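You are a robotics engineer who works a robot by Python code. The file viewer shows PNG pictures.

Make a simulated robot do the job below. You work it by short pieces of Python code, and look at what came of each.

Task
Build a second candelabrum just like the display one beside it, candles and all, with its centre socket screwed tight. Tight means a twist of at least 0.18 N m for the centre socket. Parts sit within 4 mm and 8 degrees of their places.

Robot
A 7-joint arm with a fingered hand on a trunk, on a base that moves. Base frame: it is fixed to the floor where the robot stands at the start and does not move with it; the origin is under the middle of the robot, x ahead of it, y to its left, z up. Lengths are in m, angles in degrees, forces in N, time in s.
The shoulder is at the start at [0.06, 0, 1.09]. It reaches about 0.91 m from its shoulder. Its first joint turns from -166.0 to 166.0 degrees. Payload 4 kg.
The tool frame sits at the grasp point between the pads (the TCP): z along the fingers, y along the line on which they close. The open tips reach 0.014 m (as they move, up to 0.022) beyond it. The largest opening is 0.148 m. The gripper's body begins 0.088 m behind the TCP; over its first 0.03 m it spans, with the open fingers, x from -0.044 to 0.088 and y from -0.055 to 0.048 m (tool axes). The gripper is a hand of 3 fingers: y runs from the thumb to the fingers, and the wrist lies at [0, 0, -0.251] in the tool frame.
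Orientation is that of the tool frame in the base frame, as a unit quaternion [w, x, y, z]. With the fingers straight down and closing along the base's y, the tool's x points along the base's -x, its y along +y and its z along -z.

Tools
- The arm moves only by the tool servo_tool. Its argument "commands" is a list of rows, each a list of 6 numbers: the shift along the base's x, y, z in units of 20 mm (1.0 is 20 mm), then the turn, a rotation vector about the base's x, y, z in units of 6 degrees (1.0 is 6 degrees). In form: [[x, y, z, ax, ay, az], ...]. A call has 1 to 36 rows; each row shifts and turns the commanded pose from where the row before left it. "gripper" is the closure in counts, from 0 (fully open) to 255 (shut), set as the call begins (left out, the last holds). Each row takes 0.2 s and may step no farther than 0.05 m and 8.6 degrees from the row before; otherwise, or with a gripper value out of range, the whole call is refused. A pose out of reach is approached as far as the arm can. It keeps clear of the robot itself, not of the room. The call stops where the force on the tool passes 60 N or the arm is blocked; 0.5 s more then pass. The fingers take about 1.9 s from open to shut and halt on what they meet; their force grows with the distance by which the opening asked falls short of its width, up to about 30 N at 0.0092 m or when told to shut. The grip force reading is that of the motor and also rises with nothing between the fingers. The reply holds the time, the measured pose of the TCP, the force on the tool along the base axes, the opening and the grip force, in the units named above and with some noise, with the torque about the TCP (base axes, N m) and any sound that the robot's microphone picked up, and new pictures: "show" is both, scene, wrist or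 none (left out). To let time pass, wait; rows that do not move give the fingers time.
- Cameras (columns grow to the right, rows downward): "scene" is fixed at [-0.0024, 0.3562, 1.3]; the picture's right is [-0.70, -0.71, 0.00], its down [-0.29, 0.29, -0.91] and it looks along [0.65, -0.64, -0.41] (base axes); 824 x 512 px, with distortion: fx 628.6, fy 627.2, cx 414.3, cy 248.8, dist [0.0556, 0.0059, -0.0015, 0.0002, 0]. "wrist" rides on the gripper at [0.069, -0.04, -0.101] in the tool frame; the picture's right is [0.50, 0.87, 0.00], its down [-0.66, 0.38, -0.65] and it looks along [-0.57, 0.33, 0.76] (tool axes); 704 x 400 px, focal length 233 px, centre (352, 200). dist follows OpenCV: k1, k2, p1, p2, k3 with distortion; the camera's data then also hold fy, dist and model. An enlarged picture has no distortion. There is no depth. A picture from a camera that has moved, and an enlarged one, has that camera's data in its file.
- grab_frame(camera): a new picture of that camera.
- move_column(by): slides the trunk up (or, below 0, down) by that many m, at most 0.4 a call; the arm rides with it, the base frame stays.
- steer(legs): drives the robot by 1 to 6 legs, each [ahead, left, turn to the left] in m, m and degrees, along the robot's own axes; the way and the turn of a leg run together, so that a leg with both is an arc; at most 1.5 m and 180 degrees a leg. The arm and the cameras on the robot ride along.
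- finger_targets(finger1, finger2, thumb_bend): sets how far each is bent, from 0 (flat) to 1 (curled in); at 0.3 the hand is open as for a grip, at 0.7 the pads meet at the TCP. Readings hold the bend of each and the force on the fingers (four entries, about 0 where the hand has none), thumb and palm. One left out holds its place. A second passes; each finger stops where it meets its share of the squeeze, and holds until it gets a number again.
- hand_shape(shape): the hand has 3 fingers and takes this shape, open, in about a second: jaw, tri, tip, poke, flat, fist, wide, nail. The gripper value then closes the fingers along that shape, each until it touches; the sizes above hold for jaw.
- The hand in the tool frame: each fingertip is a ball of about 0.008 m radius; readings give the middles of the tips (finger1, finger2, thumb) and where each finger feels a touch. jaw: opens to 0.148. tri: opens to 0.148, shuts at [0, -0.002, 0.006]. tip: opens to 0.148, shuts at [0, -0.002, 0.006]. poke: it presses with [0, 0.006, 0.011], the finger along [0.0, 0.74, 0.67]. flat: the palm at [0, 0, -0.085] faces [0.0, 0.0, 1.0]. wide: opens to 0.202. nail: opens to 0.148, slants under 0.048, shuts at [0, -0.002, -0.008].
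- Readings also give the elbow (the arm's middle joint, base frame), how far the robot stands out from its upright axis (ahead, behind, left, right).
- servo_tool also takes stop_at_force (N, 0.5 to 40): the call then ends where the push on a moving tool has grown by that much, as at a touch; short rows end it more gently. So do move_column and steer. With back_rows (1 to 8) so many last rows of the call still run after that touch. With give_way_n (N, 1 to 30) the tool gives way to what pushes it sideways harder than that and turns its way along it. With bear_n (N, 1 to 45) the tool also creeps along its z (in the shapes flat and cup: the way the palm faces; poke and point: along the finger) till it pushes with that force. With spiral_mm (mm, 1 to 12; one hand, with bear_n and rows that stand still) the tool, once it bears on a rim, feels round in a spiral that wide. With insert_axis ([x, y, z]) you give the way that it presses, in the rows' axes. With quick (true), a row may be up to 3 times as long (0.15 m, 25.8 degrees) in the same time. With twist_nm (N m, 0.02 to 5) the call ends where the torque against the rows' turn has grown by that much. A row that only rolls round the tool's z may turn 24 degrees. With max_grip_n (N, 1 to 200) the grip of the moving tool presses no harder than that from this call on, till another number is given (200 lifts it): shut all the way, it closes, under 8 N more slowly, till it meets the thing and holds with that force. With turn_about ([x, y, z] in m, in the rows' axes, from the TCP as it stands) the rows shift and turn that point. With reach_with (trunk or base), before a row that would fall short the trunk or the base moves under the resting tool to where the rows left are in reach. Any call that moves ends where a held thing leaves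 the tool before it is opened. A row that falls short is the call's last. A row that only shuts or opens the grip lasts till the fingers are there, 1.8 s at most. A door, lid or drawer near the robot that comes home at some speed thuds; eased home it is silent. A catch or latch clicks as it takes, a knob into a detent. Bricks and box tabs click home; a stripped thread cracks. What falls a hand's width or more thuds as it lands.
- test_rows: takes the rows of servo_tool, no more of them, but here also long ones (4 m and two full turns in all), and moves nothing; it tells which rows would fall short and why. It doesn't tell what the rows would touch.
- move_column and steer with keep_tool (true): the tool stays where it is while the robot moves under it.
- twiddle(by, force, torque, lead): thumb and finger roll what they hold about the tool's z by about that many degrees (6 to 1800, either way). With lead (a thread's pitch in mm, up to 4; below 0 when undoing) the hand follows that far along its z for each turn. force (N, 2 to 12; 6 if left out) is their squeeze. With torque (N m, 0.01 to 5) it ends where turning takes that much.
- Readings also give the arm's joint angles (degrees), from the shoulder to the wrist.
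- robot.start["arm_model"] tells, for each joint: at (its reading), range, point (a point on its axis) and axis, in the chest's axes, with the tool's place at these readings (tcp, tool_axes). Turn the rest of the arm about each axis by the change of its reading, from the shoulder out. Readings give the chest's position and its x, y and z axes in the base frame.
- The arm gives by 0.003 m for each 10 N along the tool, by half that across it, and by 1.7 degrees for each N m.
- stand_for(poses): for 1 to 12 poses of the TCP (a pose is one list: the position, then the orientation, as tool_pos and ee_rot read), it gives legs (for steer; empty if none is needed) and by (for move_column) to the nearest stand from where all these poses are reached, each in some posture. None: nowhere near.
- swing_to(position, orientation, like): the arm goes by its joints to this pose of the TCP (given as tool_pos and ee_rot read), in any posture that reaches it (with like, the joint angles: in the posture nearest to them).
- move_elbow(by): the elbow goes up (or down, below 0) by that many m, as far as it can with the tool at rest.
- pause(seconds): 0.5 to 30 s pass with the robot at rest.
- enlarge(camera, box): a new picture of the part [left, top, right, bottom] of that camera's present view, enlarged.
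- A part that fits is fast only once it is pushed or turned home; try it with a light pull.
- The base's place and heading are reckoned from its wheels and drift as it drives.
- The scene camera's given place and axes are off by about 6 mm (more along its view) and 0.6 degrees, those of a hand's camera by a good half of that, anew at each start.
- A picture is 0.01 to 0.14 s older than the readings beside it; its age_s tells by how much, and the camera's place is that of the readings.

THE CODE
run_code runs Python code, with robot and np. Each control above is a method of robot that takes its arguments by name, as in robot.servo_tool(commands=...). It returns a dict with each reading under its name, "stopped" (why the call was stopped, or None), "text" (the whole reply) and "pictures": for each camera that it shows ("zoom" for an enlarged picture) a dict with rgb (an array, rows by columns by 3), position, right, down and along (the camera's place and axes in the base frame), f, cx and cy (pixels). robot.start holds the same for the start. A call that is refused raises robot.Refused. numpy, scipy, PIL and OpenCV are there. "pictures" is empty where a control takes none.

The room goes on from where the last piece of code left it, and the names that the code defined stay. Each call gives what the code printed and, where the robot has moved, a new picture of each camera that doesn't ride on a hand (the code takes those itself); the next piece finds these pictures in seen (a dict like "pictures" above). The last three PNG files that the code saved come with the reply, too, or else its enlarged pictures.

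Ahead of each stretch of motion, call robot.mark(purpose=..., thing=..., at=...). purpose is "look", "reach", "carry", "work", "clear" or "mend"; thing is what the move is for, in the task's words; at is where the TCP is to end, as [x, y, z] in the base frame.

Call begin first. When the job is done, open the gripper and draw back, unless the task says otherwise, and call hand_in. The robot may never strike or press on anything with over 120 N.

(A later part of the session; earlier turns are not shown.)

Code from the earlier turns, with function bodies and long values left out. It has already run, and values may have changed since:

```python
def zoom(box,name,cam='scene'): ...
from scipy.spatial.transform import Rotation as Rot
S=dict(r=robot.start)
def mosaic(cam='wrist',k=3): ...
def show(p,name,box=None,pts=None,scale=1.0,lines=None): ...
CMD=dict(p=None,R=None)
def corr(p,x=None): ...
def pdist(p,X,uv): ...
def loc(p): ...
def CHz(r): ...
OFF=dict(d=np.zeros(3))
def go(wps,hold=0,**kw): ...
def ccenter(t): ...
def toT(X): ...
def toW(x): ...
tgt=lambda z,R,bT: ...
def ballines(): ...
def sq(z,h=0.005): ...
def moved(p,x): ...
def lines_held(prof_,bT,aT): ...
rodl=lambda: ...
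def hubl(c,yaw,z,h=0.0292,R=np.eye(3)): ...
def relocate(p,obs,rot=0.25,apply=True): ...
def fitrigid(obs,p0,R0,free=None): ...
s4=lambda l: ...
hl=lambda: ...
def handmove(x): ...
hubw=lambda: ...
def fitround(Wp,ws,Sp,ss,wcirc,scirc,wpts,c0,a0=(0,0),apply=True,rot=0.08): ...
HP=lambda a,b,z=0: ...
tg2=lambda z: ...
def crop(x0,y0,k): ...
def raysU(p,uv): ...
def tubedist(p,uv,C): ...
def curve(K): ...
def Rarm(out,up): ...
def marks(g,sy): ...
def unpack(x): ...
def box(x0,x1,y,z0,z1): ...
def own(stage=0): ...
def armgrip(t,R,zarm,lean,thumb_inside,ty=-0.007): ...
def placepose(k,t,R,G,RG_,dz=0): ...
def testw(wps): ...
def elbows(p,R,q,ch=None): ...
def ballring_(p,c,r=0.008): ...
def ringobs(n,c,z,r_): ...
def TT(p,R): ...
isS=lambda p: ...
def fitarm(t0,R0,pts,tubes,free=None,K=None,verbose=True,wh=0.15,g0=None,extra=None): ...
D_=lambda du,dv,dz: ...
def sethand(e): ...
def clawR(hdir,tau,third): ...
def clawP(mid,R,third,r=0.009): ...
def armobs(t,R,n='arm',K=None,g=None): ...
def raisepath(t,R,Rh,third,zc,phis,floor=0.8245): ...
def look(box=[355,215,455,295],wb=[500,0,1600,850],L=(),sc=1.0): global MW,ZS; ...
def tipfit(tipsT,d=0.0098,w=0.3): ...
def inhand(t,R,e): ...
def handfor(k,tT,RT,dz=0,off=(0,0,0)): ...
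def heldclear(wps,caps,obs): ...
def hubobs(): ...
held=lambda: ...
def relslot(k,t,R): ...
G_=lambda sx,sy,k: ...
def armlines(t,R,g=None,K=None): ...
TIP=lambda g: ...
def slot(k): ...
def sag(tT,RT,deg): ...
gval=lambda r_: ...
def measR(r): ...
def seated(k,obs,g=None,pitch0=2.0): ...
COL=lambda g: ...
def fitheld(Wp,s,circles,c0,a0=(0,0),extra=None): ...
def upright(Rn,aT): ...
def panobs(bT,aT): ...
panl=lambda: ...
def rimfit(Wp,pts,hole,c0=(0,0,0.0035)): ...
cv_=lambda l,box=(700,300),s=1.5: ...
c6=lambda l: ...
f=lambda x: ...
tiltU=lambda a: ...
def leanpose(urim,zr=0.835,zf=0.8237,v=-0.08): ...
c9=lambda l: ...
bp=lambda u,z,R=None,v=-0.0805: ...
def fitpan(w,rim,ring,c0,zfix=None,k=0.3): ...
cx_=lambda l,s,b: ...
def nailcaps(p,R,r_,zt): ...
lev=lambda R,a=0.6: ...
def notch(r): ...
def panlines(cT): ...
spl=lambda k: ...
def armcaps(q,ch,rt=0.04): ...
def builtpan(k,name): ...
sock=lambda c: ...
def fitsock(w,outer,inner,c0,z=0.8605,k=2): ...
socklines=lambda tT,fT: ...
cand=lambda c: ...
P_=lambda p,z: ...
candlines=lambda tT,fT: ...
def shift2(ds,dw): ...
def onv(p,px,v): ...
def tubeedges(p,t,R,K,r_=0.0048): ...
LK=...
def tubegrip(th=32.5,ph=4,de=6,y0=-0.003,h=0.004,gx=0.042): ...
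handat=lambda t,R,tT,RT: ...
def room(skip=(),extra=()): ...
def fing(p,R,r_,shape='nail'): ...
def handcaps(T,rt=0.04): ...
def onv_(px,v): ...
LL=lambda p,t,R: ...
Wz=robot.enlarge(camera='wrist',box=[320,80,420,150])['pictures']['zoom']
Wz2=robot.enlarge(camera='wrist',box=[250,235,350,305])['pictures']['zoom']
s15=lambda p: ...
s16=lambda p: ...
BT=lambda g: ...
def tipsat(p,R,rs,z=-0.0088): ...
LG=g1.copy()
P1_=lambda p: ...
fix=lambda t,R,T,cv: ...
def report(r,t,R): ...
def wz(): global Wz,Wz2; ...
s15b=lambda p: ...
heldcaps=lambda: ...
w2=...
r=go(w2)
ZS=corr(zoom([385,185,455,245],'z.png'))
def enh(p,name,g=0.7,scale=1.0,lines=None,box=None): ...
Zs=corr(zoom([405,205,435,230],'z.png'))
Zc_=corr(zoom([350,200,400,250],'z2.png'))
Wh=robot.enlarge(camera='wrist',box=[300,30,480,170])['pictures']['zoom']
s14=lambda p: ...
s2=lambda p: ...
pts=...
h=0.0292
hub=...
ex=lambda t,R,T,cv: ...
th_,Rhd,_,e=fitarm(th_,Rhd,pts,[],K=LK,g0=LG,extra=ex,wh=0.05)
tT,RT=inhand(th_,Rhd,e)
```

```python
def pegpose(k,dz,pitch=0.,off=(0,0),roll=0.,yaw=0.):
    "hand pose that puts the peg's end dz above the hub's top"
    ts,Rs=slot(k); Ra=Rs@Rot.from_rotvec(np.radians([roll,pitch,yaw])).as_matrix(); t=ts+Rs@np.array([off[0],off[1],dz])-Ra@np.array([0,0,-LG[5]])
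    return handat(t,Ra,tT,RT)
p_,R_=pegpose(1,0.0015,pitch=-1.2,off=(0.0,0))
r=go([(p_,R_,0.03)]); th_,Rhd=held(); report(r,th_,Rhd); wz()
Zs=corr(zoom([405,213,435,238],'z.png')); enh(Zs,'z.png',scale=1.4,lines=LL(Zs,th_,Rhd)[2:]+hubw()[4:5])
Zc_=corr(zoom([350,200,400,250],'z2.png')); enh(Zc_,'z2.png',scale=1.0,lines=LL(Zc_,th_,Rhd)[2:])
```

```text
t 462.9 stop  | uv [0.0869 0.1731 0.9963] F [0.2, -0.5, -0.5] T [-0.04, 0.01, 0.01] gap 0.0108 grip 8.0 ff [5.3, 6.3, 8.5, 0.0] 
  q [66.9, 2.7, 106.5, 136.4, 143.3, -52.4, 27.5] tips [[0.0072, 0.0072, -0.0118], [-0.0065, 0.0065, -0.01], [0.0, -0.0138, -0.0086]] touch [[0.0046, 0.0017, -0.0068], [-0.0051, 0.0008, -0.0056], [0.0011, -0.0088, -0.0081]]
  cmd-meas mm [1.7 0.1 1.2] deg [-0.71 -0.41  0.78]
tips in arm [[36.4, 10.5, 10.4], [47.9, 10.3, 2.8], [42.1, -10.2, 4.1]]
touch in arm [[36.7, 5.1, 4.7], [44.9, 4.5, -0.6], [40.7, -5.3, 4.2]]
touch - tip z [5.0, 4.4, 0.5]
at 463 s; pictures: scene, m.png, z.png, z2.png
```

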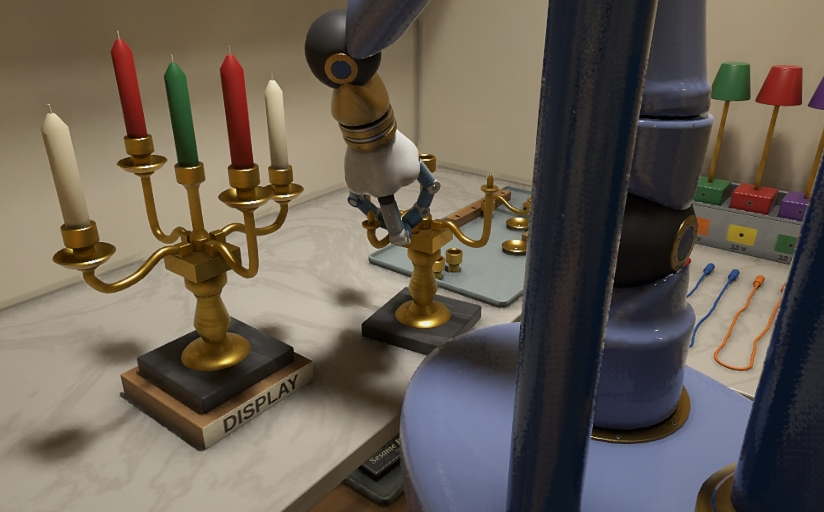

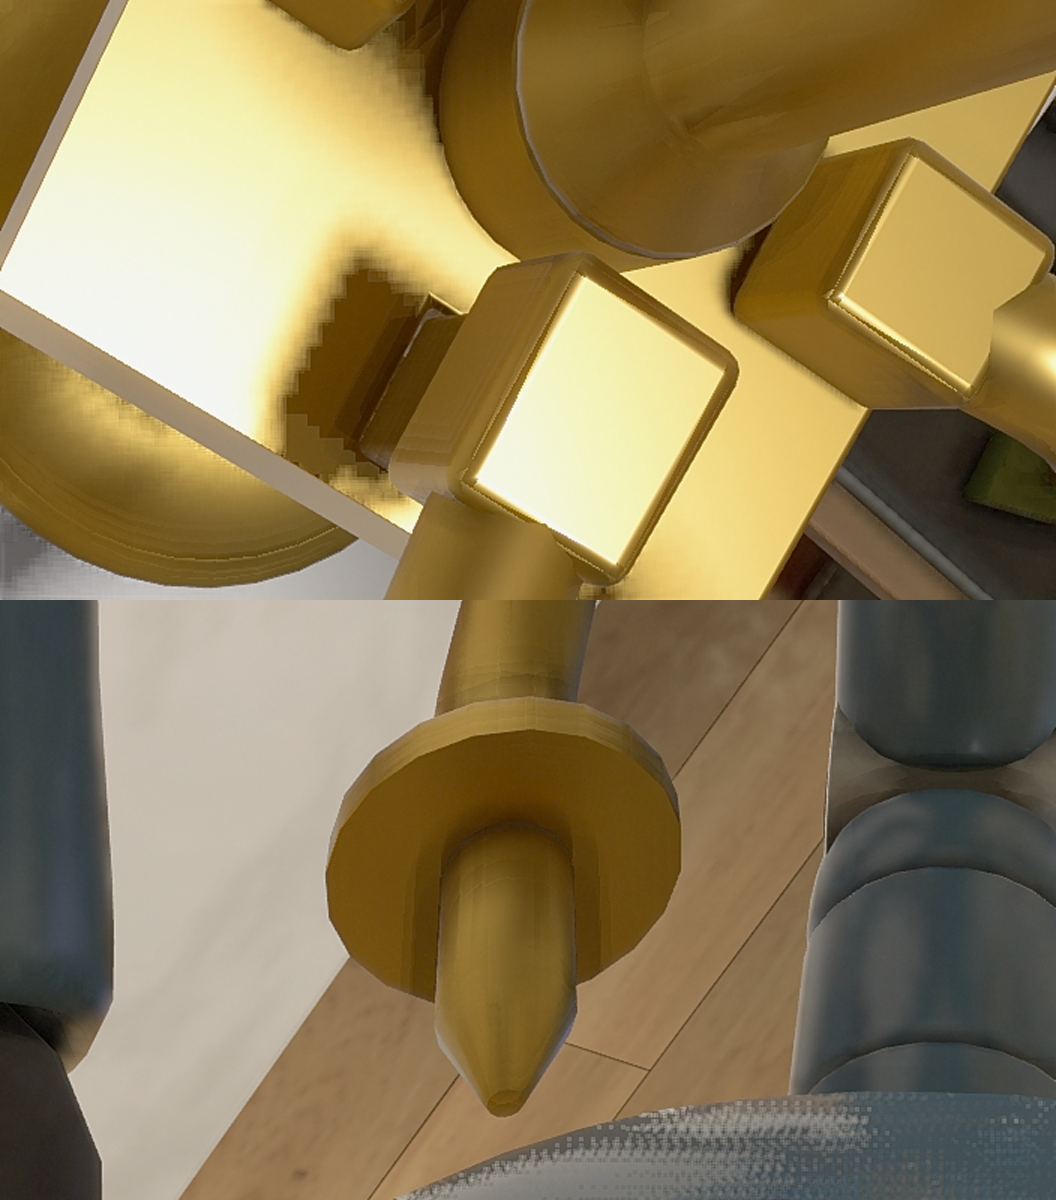

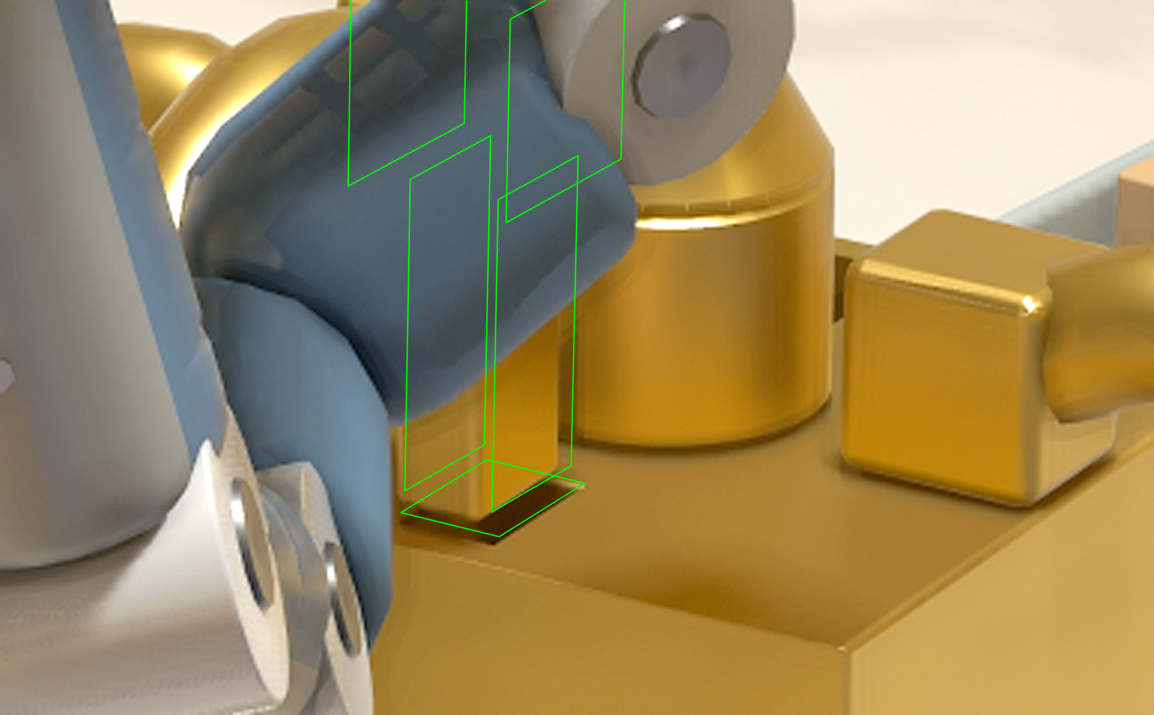

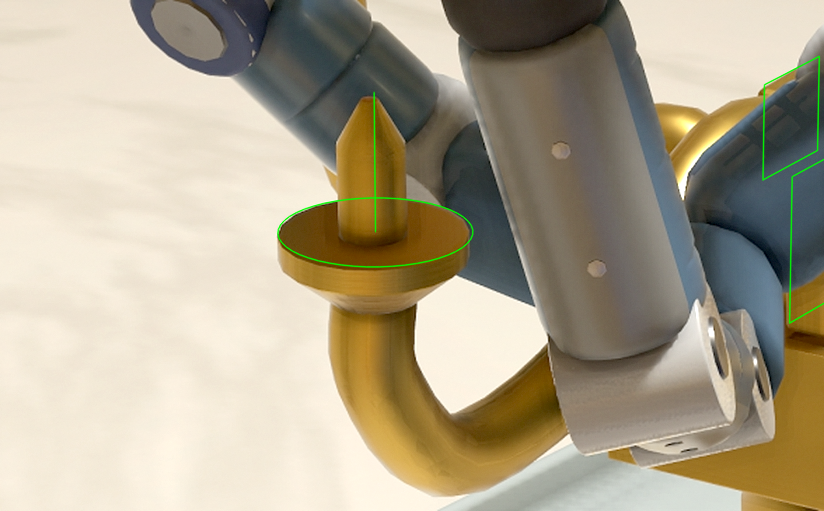

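```python
Rs=slot(1)[1]; c_=Rs@np.array([0.0008,-0.0004,0]); CMD['p']=CMD['p']+c_; OFF['d']=OFF['d']+c_
pa,Ra=pegpose(1,0.0012,pitch=-0.8); pb,Rb_=pegpose(1,-0.007,pitch=-0.8)
r=go([(pa,Ra,0.006,0.0003),(pb,Rb_,0.012)],stop_at_force=1.6); th_,Rhd=held(); print(r['force']); wz()
Zs=corr(zoom([405,213,435,238],'z.png')); enh(Zs,'z.png',scale=1.4,lines=LL(Zs,th_,Rhd)[2:]+hubw()[4:5])
Zc_=corr(zoom([350,200,400,250],'z2.png')); enh(Zc_,'z2.png',scale=1.0,lines=LL(Zc_,th_,Rhd)[2:])
```

```text
t 464.6 stop  | uv [0.0864 0.171  0.9861] F [0.5, -0.2, -0.8] T [0.0, 0.01, -0.03] gap 0.0108 grip 8.3 ff [5.2, 6.3, 8.5, 0.0] 
  q [67.2, -1.5, 104.9, 137.3, 146.6, -48.3, 24.5] tips [[0.0072, 0.0072, -0.0118], [-0.0065, 0.0065, -0.01], [0.0, -0.0138, -0.0086]] touch [[0.0049, 0.0021, -0.0072], [-0.004, 0.0007, -0.0051], [-0.0005, -0.0093, -0.0082]]
  cmd-meas mm [2.5 1.5 1.8] deg [-0.28 -0.39  0.77]
[0.5, -0.2, -0.8]
at 465 s; pictures: scene, m.png, z.png, z2.png
```

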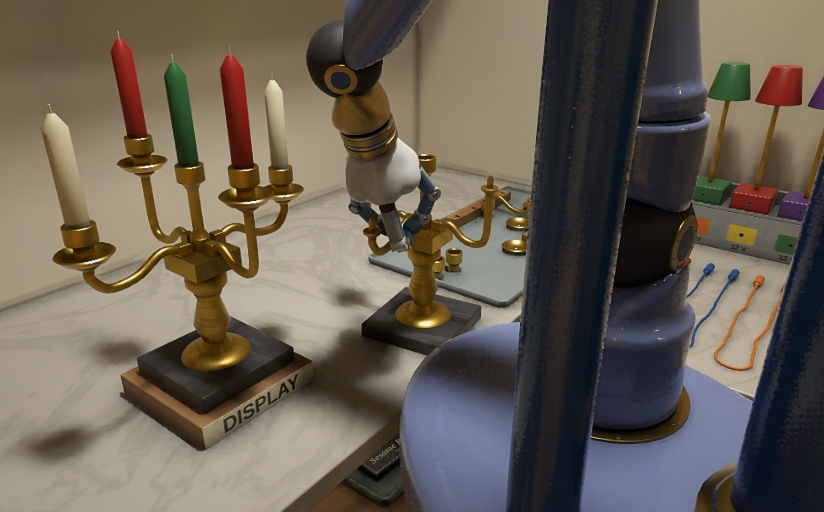

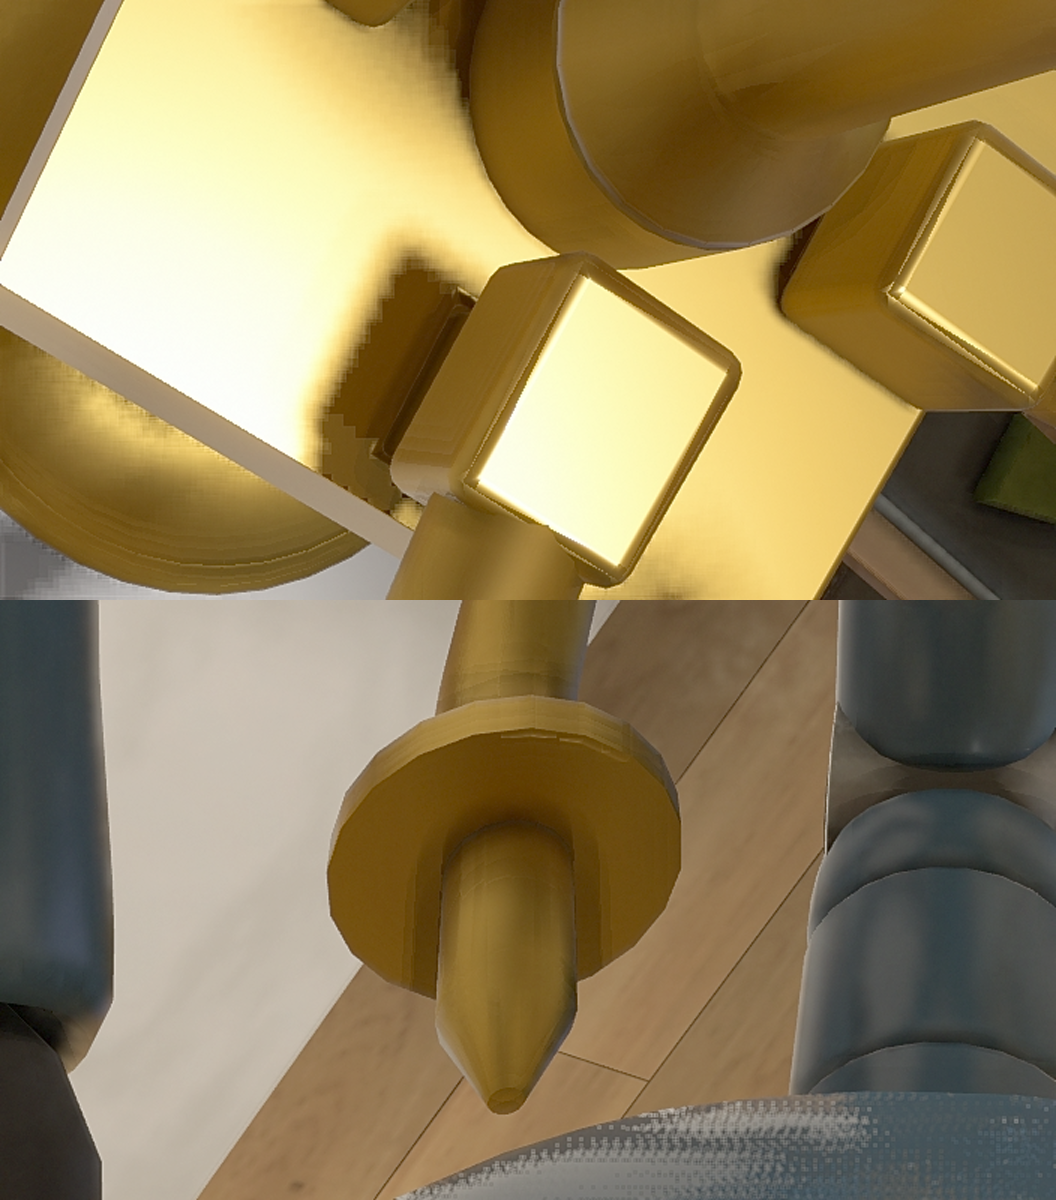

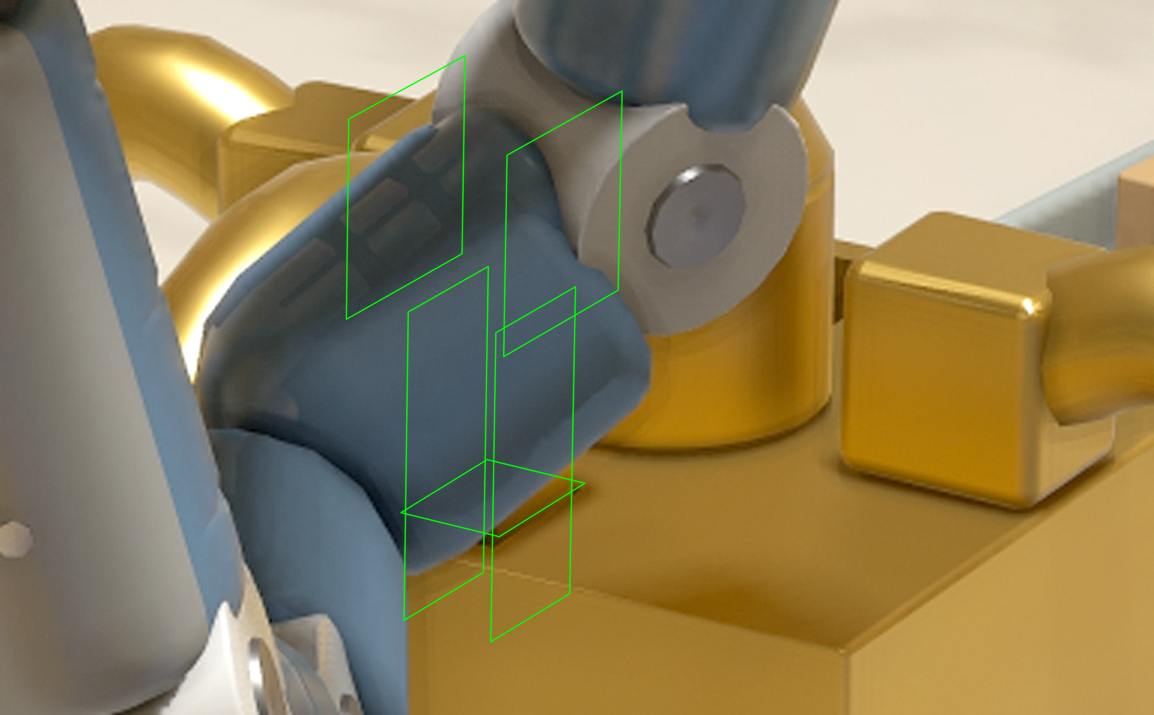

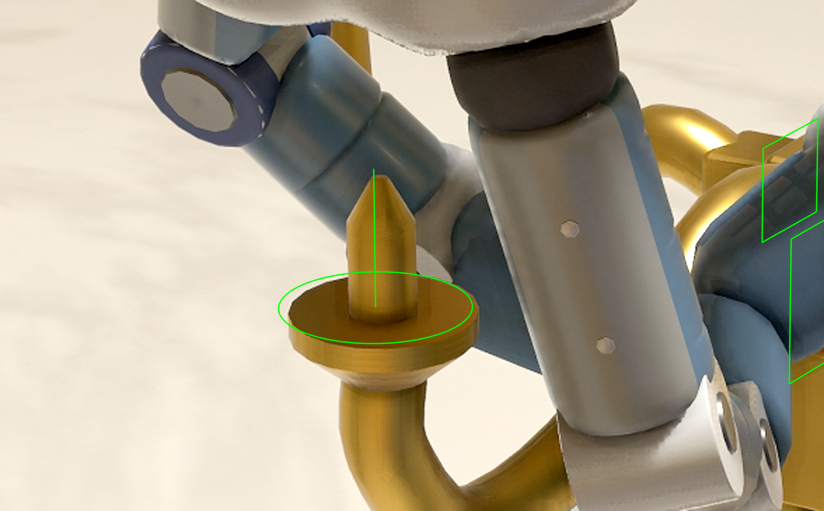

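```python
pb,Rb_=pegpose(1,-0.0198,pitch=-0.8)
r=go([(pb,Rb_,0.014)],stop_at_force=1.6); th_,Rhd=held(); print(r['force']); wz()
Zs=corr(zoom([400,205,450,245],'z.png')); enh(Zs,'z.png',scale=1.4,lines=LL(Zs,th_,Rhd)[2:4])
Zc_=corr(zoom([350,215,400,265],'z2.png')); enh(Zc_,'z2.png',scale=1.0,lines=LL(Zc_,th_,Rhd)[2:])
```

```text
t 466.0 stop stopped in row 4: the force on the tool changed by as much as was asked; the commanded pos | uv [0.0873 0.1717 0.9809] F [0.9, -1.0, -1.1] T [0.0, 0.01, 0.03] gap 0.0109 grip 8.9 ff [5.2, 7.5, 8.2, 0.0] 
  q [70.7, -4.7, 107.3, 137.6, 149.3, -45.8, 22.2] tips [[0.0072, 0.0072, -0.0118], [-0.0076, 0.0068, -0.0098], [0.0, -0.0138, -0.0086]] touch [[0.0039, 0.003, -0.0073], [-0.0048, 0.0017, -0.005], [-0.0012, -0.009, -0.0081]]
  stopped at [0.0894 0.1732 0.9824] short of the end by mm [ 0.   0.  -6.9]
[0.9, -1.0, -1.1]
at 466 s; pictures: scene, m.png, z.png, z2.png
```

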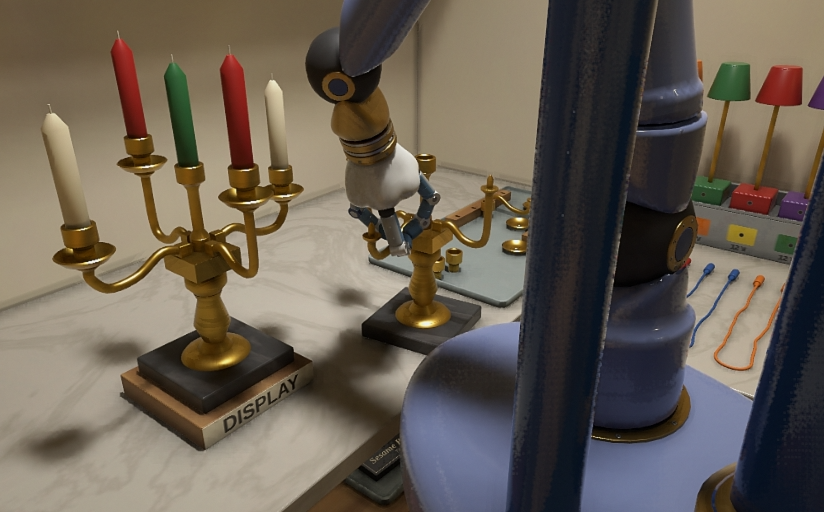

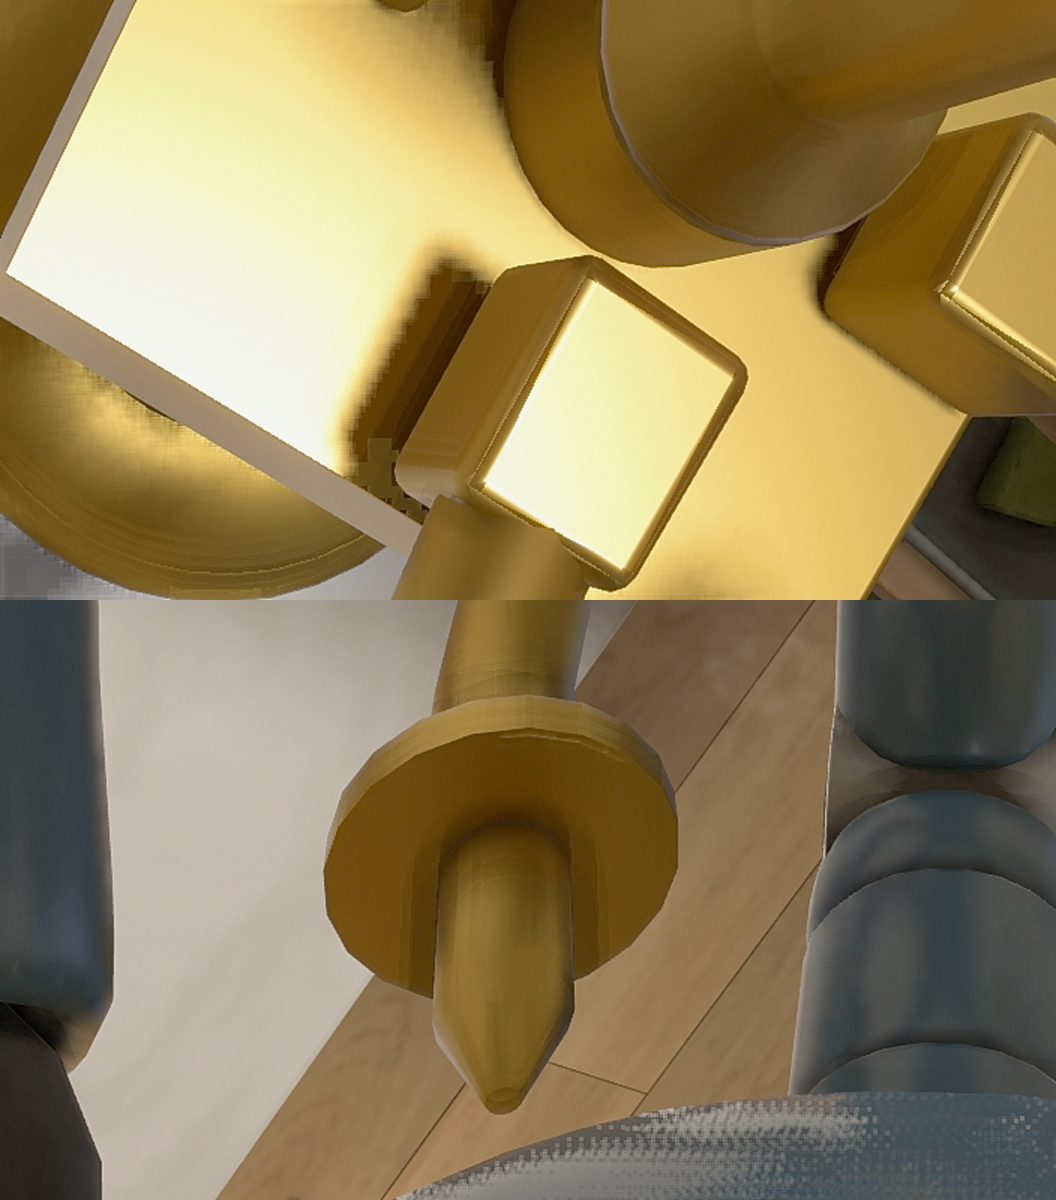

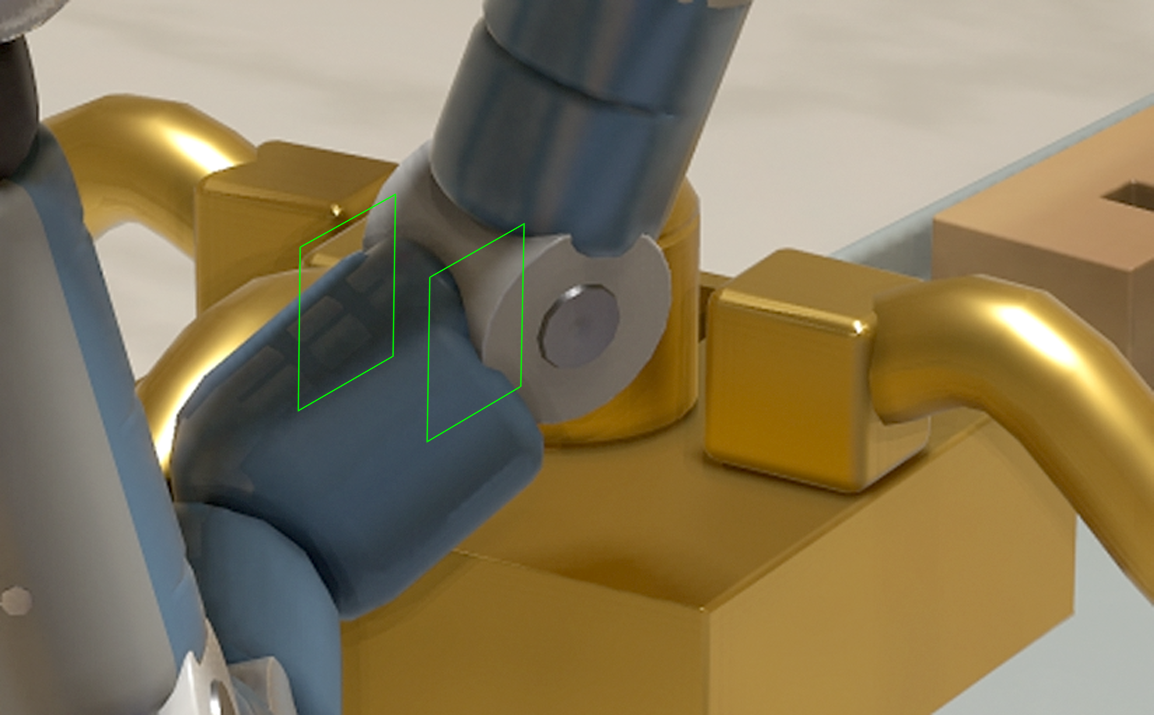

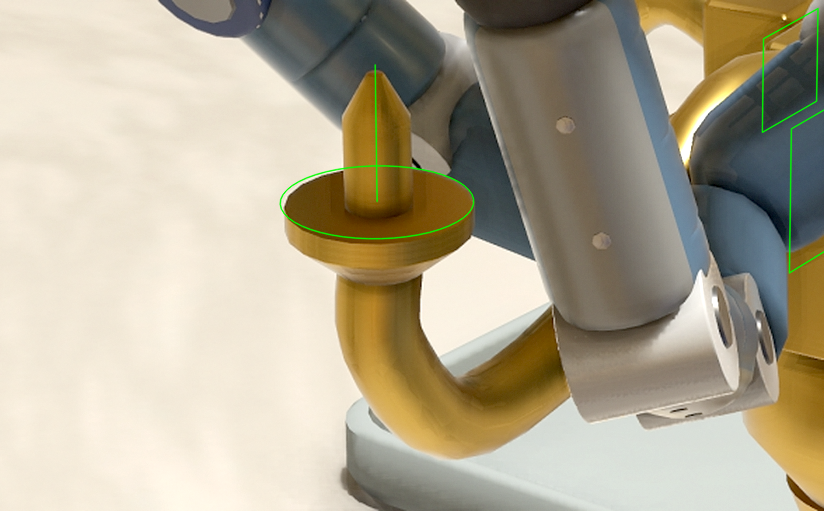

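```python
import inspect
print(S['r']['text'])
print(tT,RT,LG)
p,R=pegpose(1,-0.0198,pitch=-0.8); print((p-CMD['p'])*1000, np.degrees(Rot.from_matrix(R@CMD['R'].T).as_rotvec()))
MW,ZS=look(box=[355,215,455,295])
```

```text
time_s: 466.0
tool_pos: [0.5335, -0.1449, 0.9816]
ee_rot: [0.138, 0.783, -0.581, 0.177]
force: [0.9, -1.0, -1.1]
wrist_torque: [0.0, 0.01, 0.03]
finger_gap: 0.0109
grip_force: 8.9
shape: nail
bend: [0.75, 0.74, 0.6]
finger forces: [5.2, 7.5, 0.0, 0.1, 8.2, 0.0]
fingertips: [[0.0072, 0.0072, -0.0118], [-0.0076, 0.0068, -0.0098], [0.0, -0.0138, -0.0086]]
touch: [[0.0039, 0.003, -0.0073], [-0.0048, 0.0017, -0.005], [-0.0012, -0.009, -0.0081]]
joint angles: [70.7, -4.7, 107.3, 137.6, 149.3, -45.8, 22.2]
elbow: [0.2674, -0.0894, 1.4237]
joints allow a turn about the tool's z of: [160.0, -190.0]
trunk travel left (down, up): [-0.526, 0.064]
robot x, y, heading: [0.1815, -0.1044, -20.5]
stands out: [0.413, 0.338, 0.32, 0.298]
chest position: [0.1789, -0.1083, 1.0911]
chest axes: [[0.9381, -0.3464, -0.0001], [0.3464, 0.9381, 0.0001], [0.0, -0.0002, 1.0]]
stopped in row 4: the force on the tool changed by as much as was asked; the commanded pose now lies on the row's line, as far along as the tool got
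[ 0.0356 -0.0022  0.0137] [[-0.8963 -0.0356  0.442 ]
 [-0.0333  0.9994  0.0129]
 [-0.4421 -0.0031 -0.8969]] [0.0066 0.0056 0.0128 0.0046 0.0031 0.0201 0.1007 0.0401 0.0048 0.0232 0.0111 0.0011]
[ 0.      0.     -6.8667] [0. 0. 0.]
at 466 s; pictures: m.png, z.png
```

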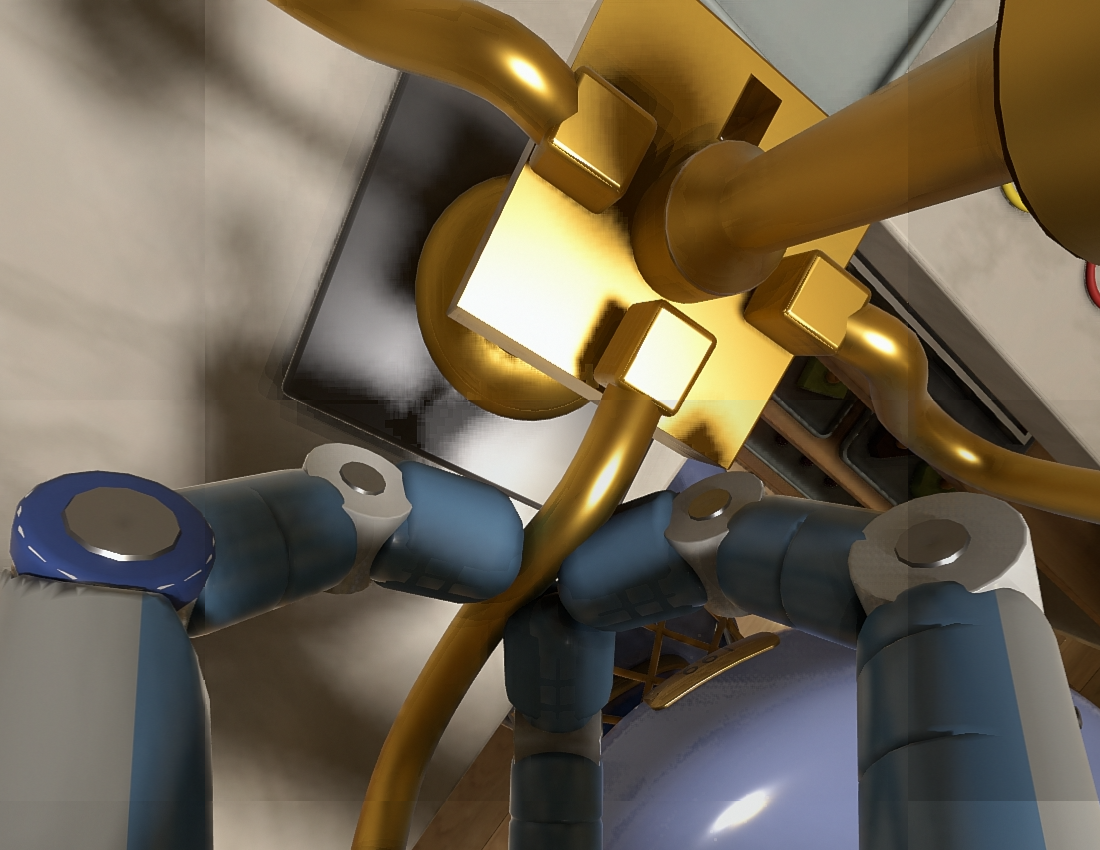

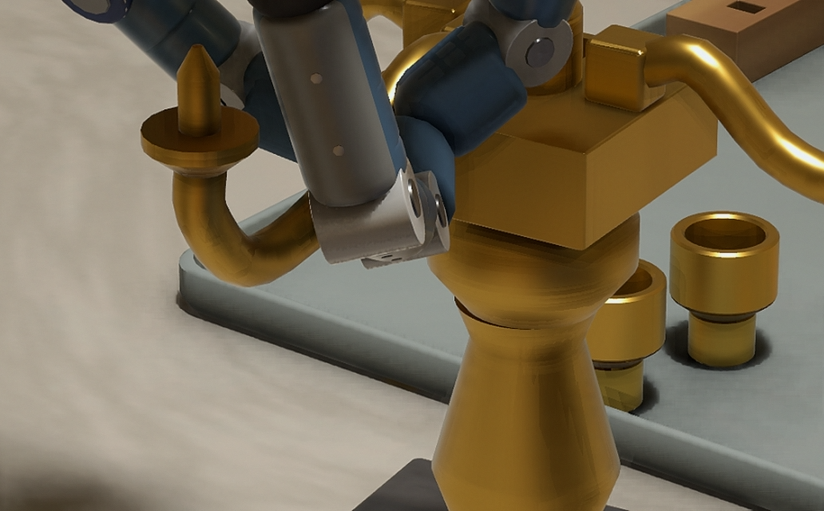

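```python
p,R=pegpose(1,-0.0203,pitch=-0.8)
robot.mark(purpose='carry',thing='low arm into the left slot of the hub',at=[float(x) for x in p])
r=go([(p,R,0.014)],stop_at_force=3.5)
wz()
ZS=corr(zoom([355,215,455,295],'z.png'))
```

```text
t 467.1 stop stopped in row 3: the force on the tool changed by as much as was asked; the commanded pos | uv [0.0869 0.1709 0.9793] F [-0.8, -0.4, -0.2] T [-0.03, 0.0, 0.01] gap 0.0109 grip 9.7 ff [6.5, 9.4, 9.7, 0.0] 
  q [70.7, -5.1, 107.0, 137.7, 149.7, -45.3, 21.8] tips [[0.0058, 0.0073, -0.0098], [-0.0076, 0.0068, -0.0098], [0.0, -0.0138, -0.0086]] touch [[0.0044, 0.0032, -0.0069], [-0.0039, 0.0015, -0.006], [0.0006, -0.0086, -0.0076]]
  stopped at [0.0894 0.1732 0.9816] short of the end by mm [ 0.   0.  -6.6]
at 467 s; pictures: scene, m.png, z.png
```

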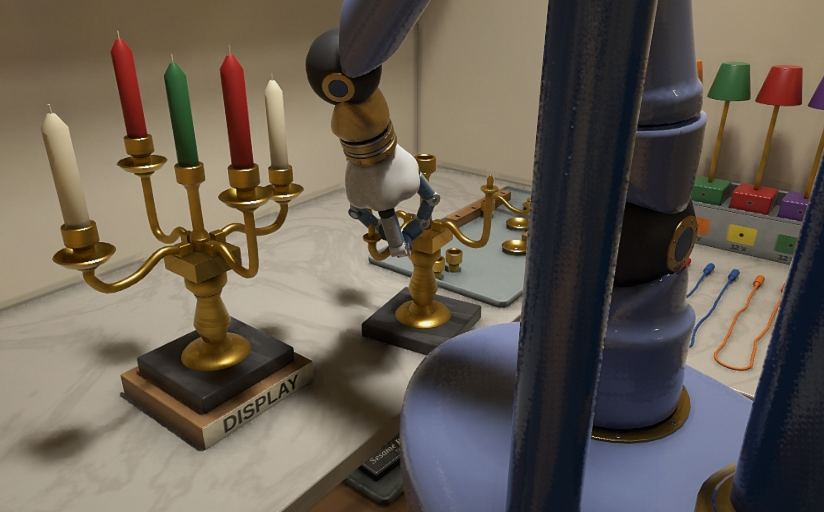

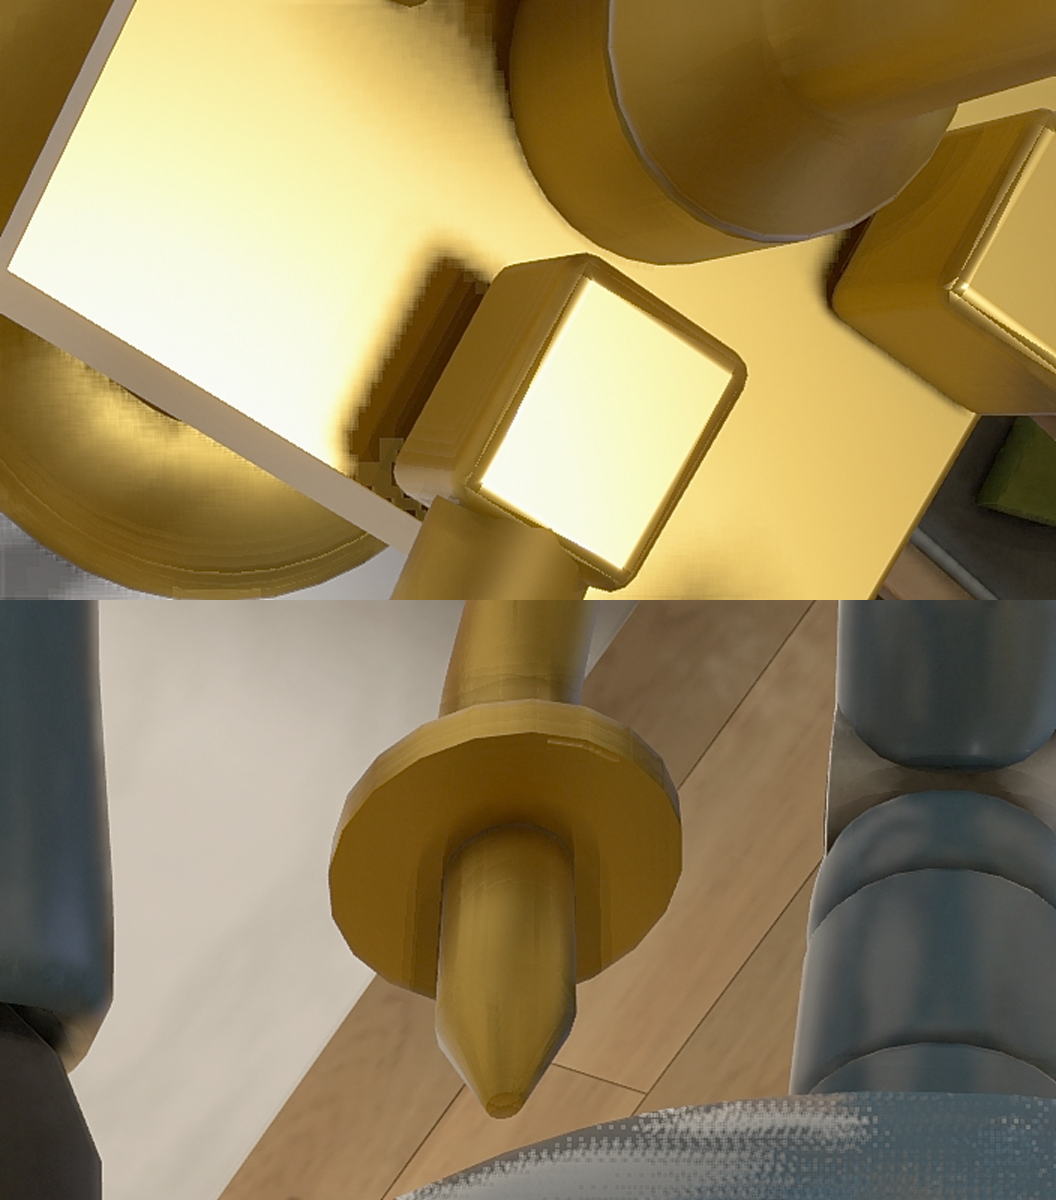

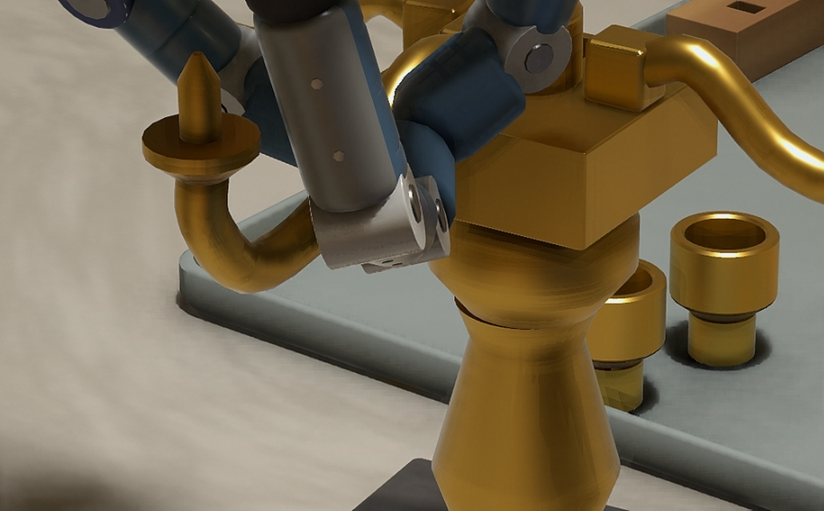

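```python
r=go([(p,R,0.014)],stop_at_force=5)
wz()
ZS=corr(zoom([355,215,455,295],'z.png'))
```

```text
t 468.1 stop stopped in row 3: the force on the tool changed by as much as was asked; the commanded pos | uv [0.0876 0.1737 0.978 ] F [0.6, -0.7, 2.9] T [0.01, -0.03, -0.01] gap 0.0109 grip 9.7 ff [6.7, 9.2, 9.1, 0.0] 
  q [70.8, -5.5, 107.1, 137.8, 150.0, -45.0, 21.5] tips [[0.0058, 0.0073, -0.0098], [-0.0059, 0.0071, -0.0096], [0.0, -0.0138, -0.0086]] touch [[0.0034, 0.0042, -0.0077], [-0.0039, 0.0022, -0.0064], [0.0001, -0.0097, -0.0085]]
  stopped at [0.0894 0.1732 0.98  ] short of the end by mm [ 0.  0. -5.]
at 468 s; pictures: scene, m.png, z.png
```

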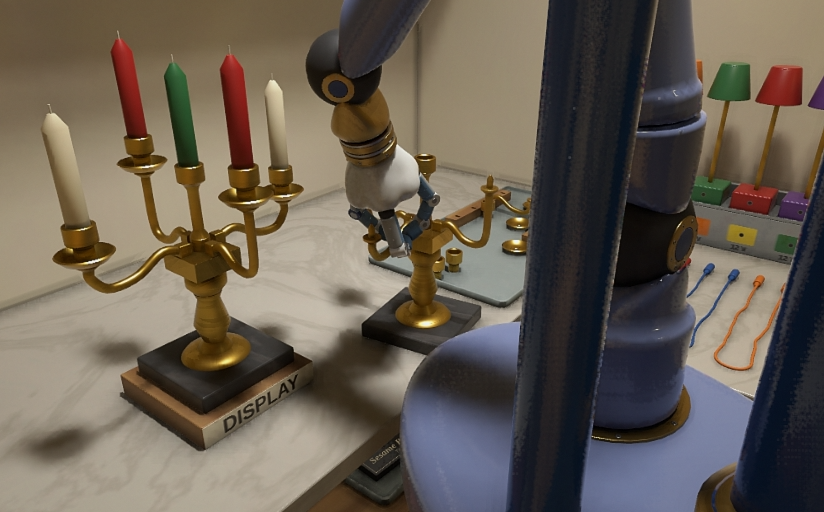

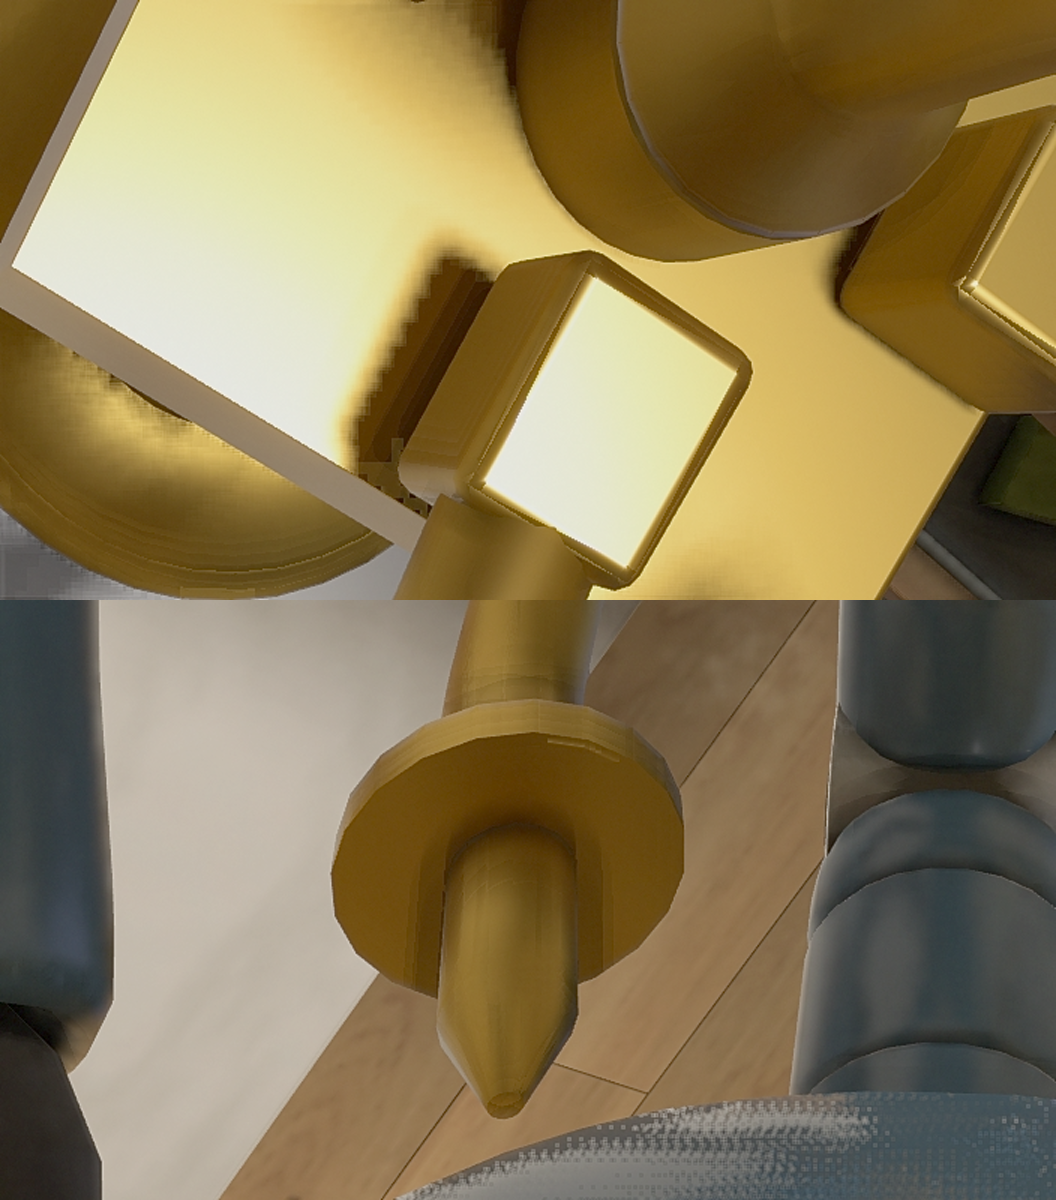

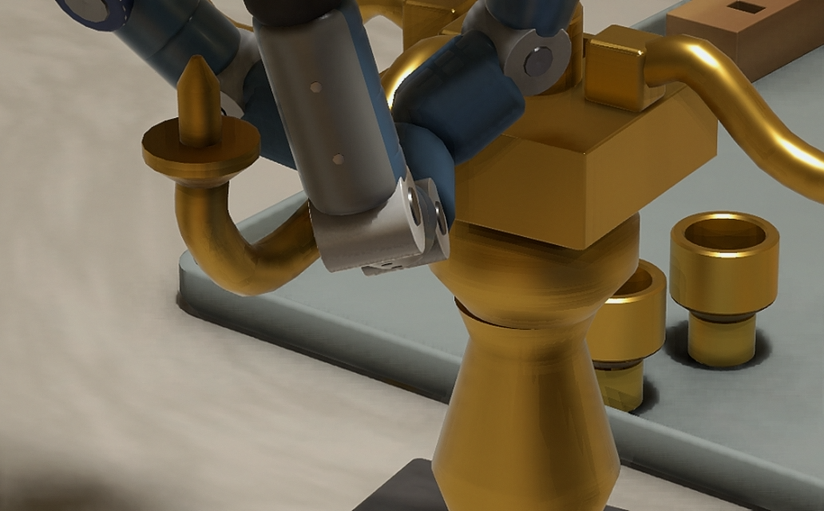

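```python
MW=mosaic()
t,R=held(); relslot(1,t,R)
Wz3=robot.enlarge(camera='wrist',box=[305,60,445,170])['pictures']['zoom']
print(Wz3['rgb'].shape)
enh(loc(Wz3),'m.png',g=0.7,scale=2.4,lines=LL(loc(Wz3),t,R)+hubw())
enh(loc(Wz3),'m2.png',g=0.7,scale=2.4)
```

```text
peg end in slot frame mm [ -0.    0.  -15.3] root [-0.3 -0.   4.8] turn deg [-0.  -0.8 -0. ]
(400, 704, 3)
at 468 s; pictures: m.png, m2.png
```

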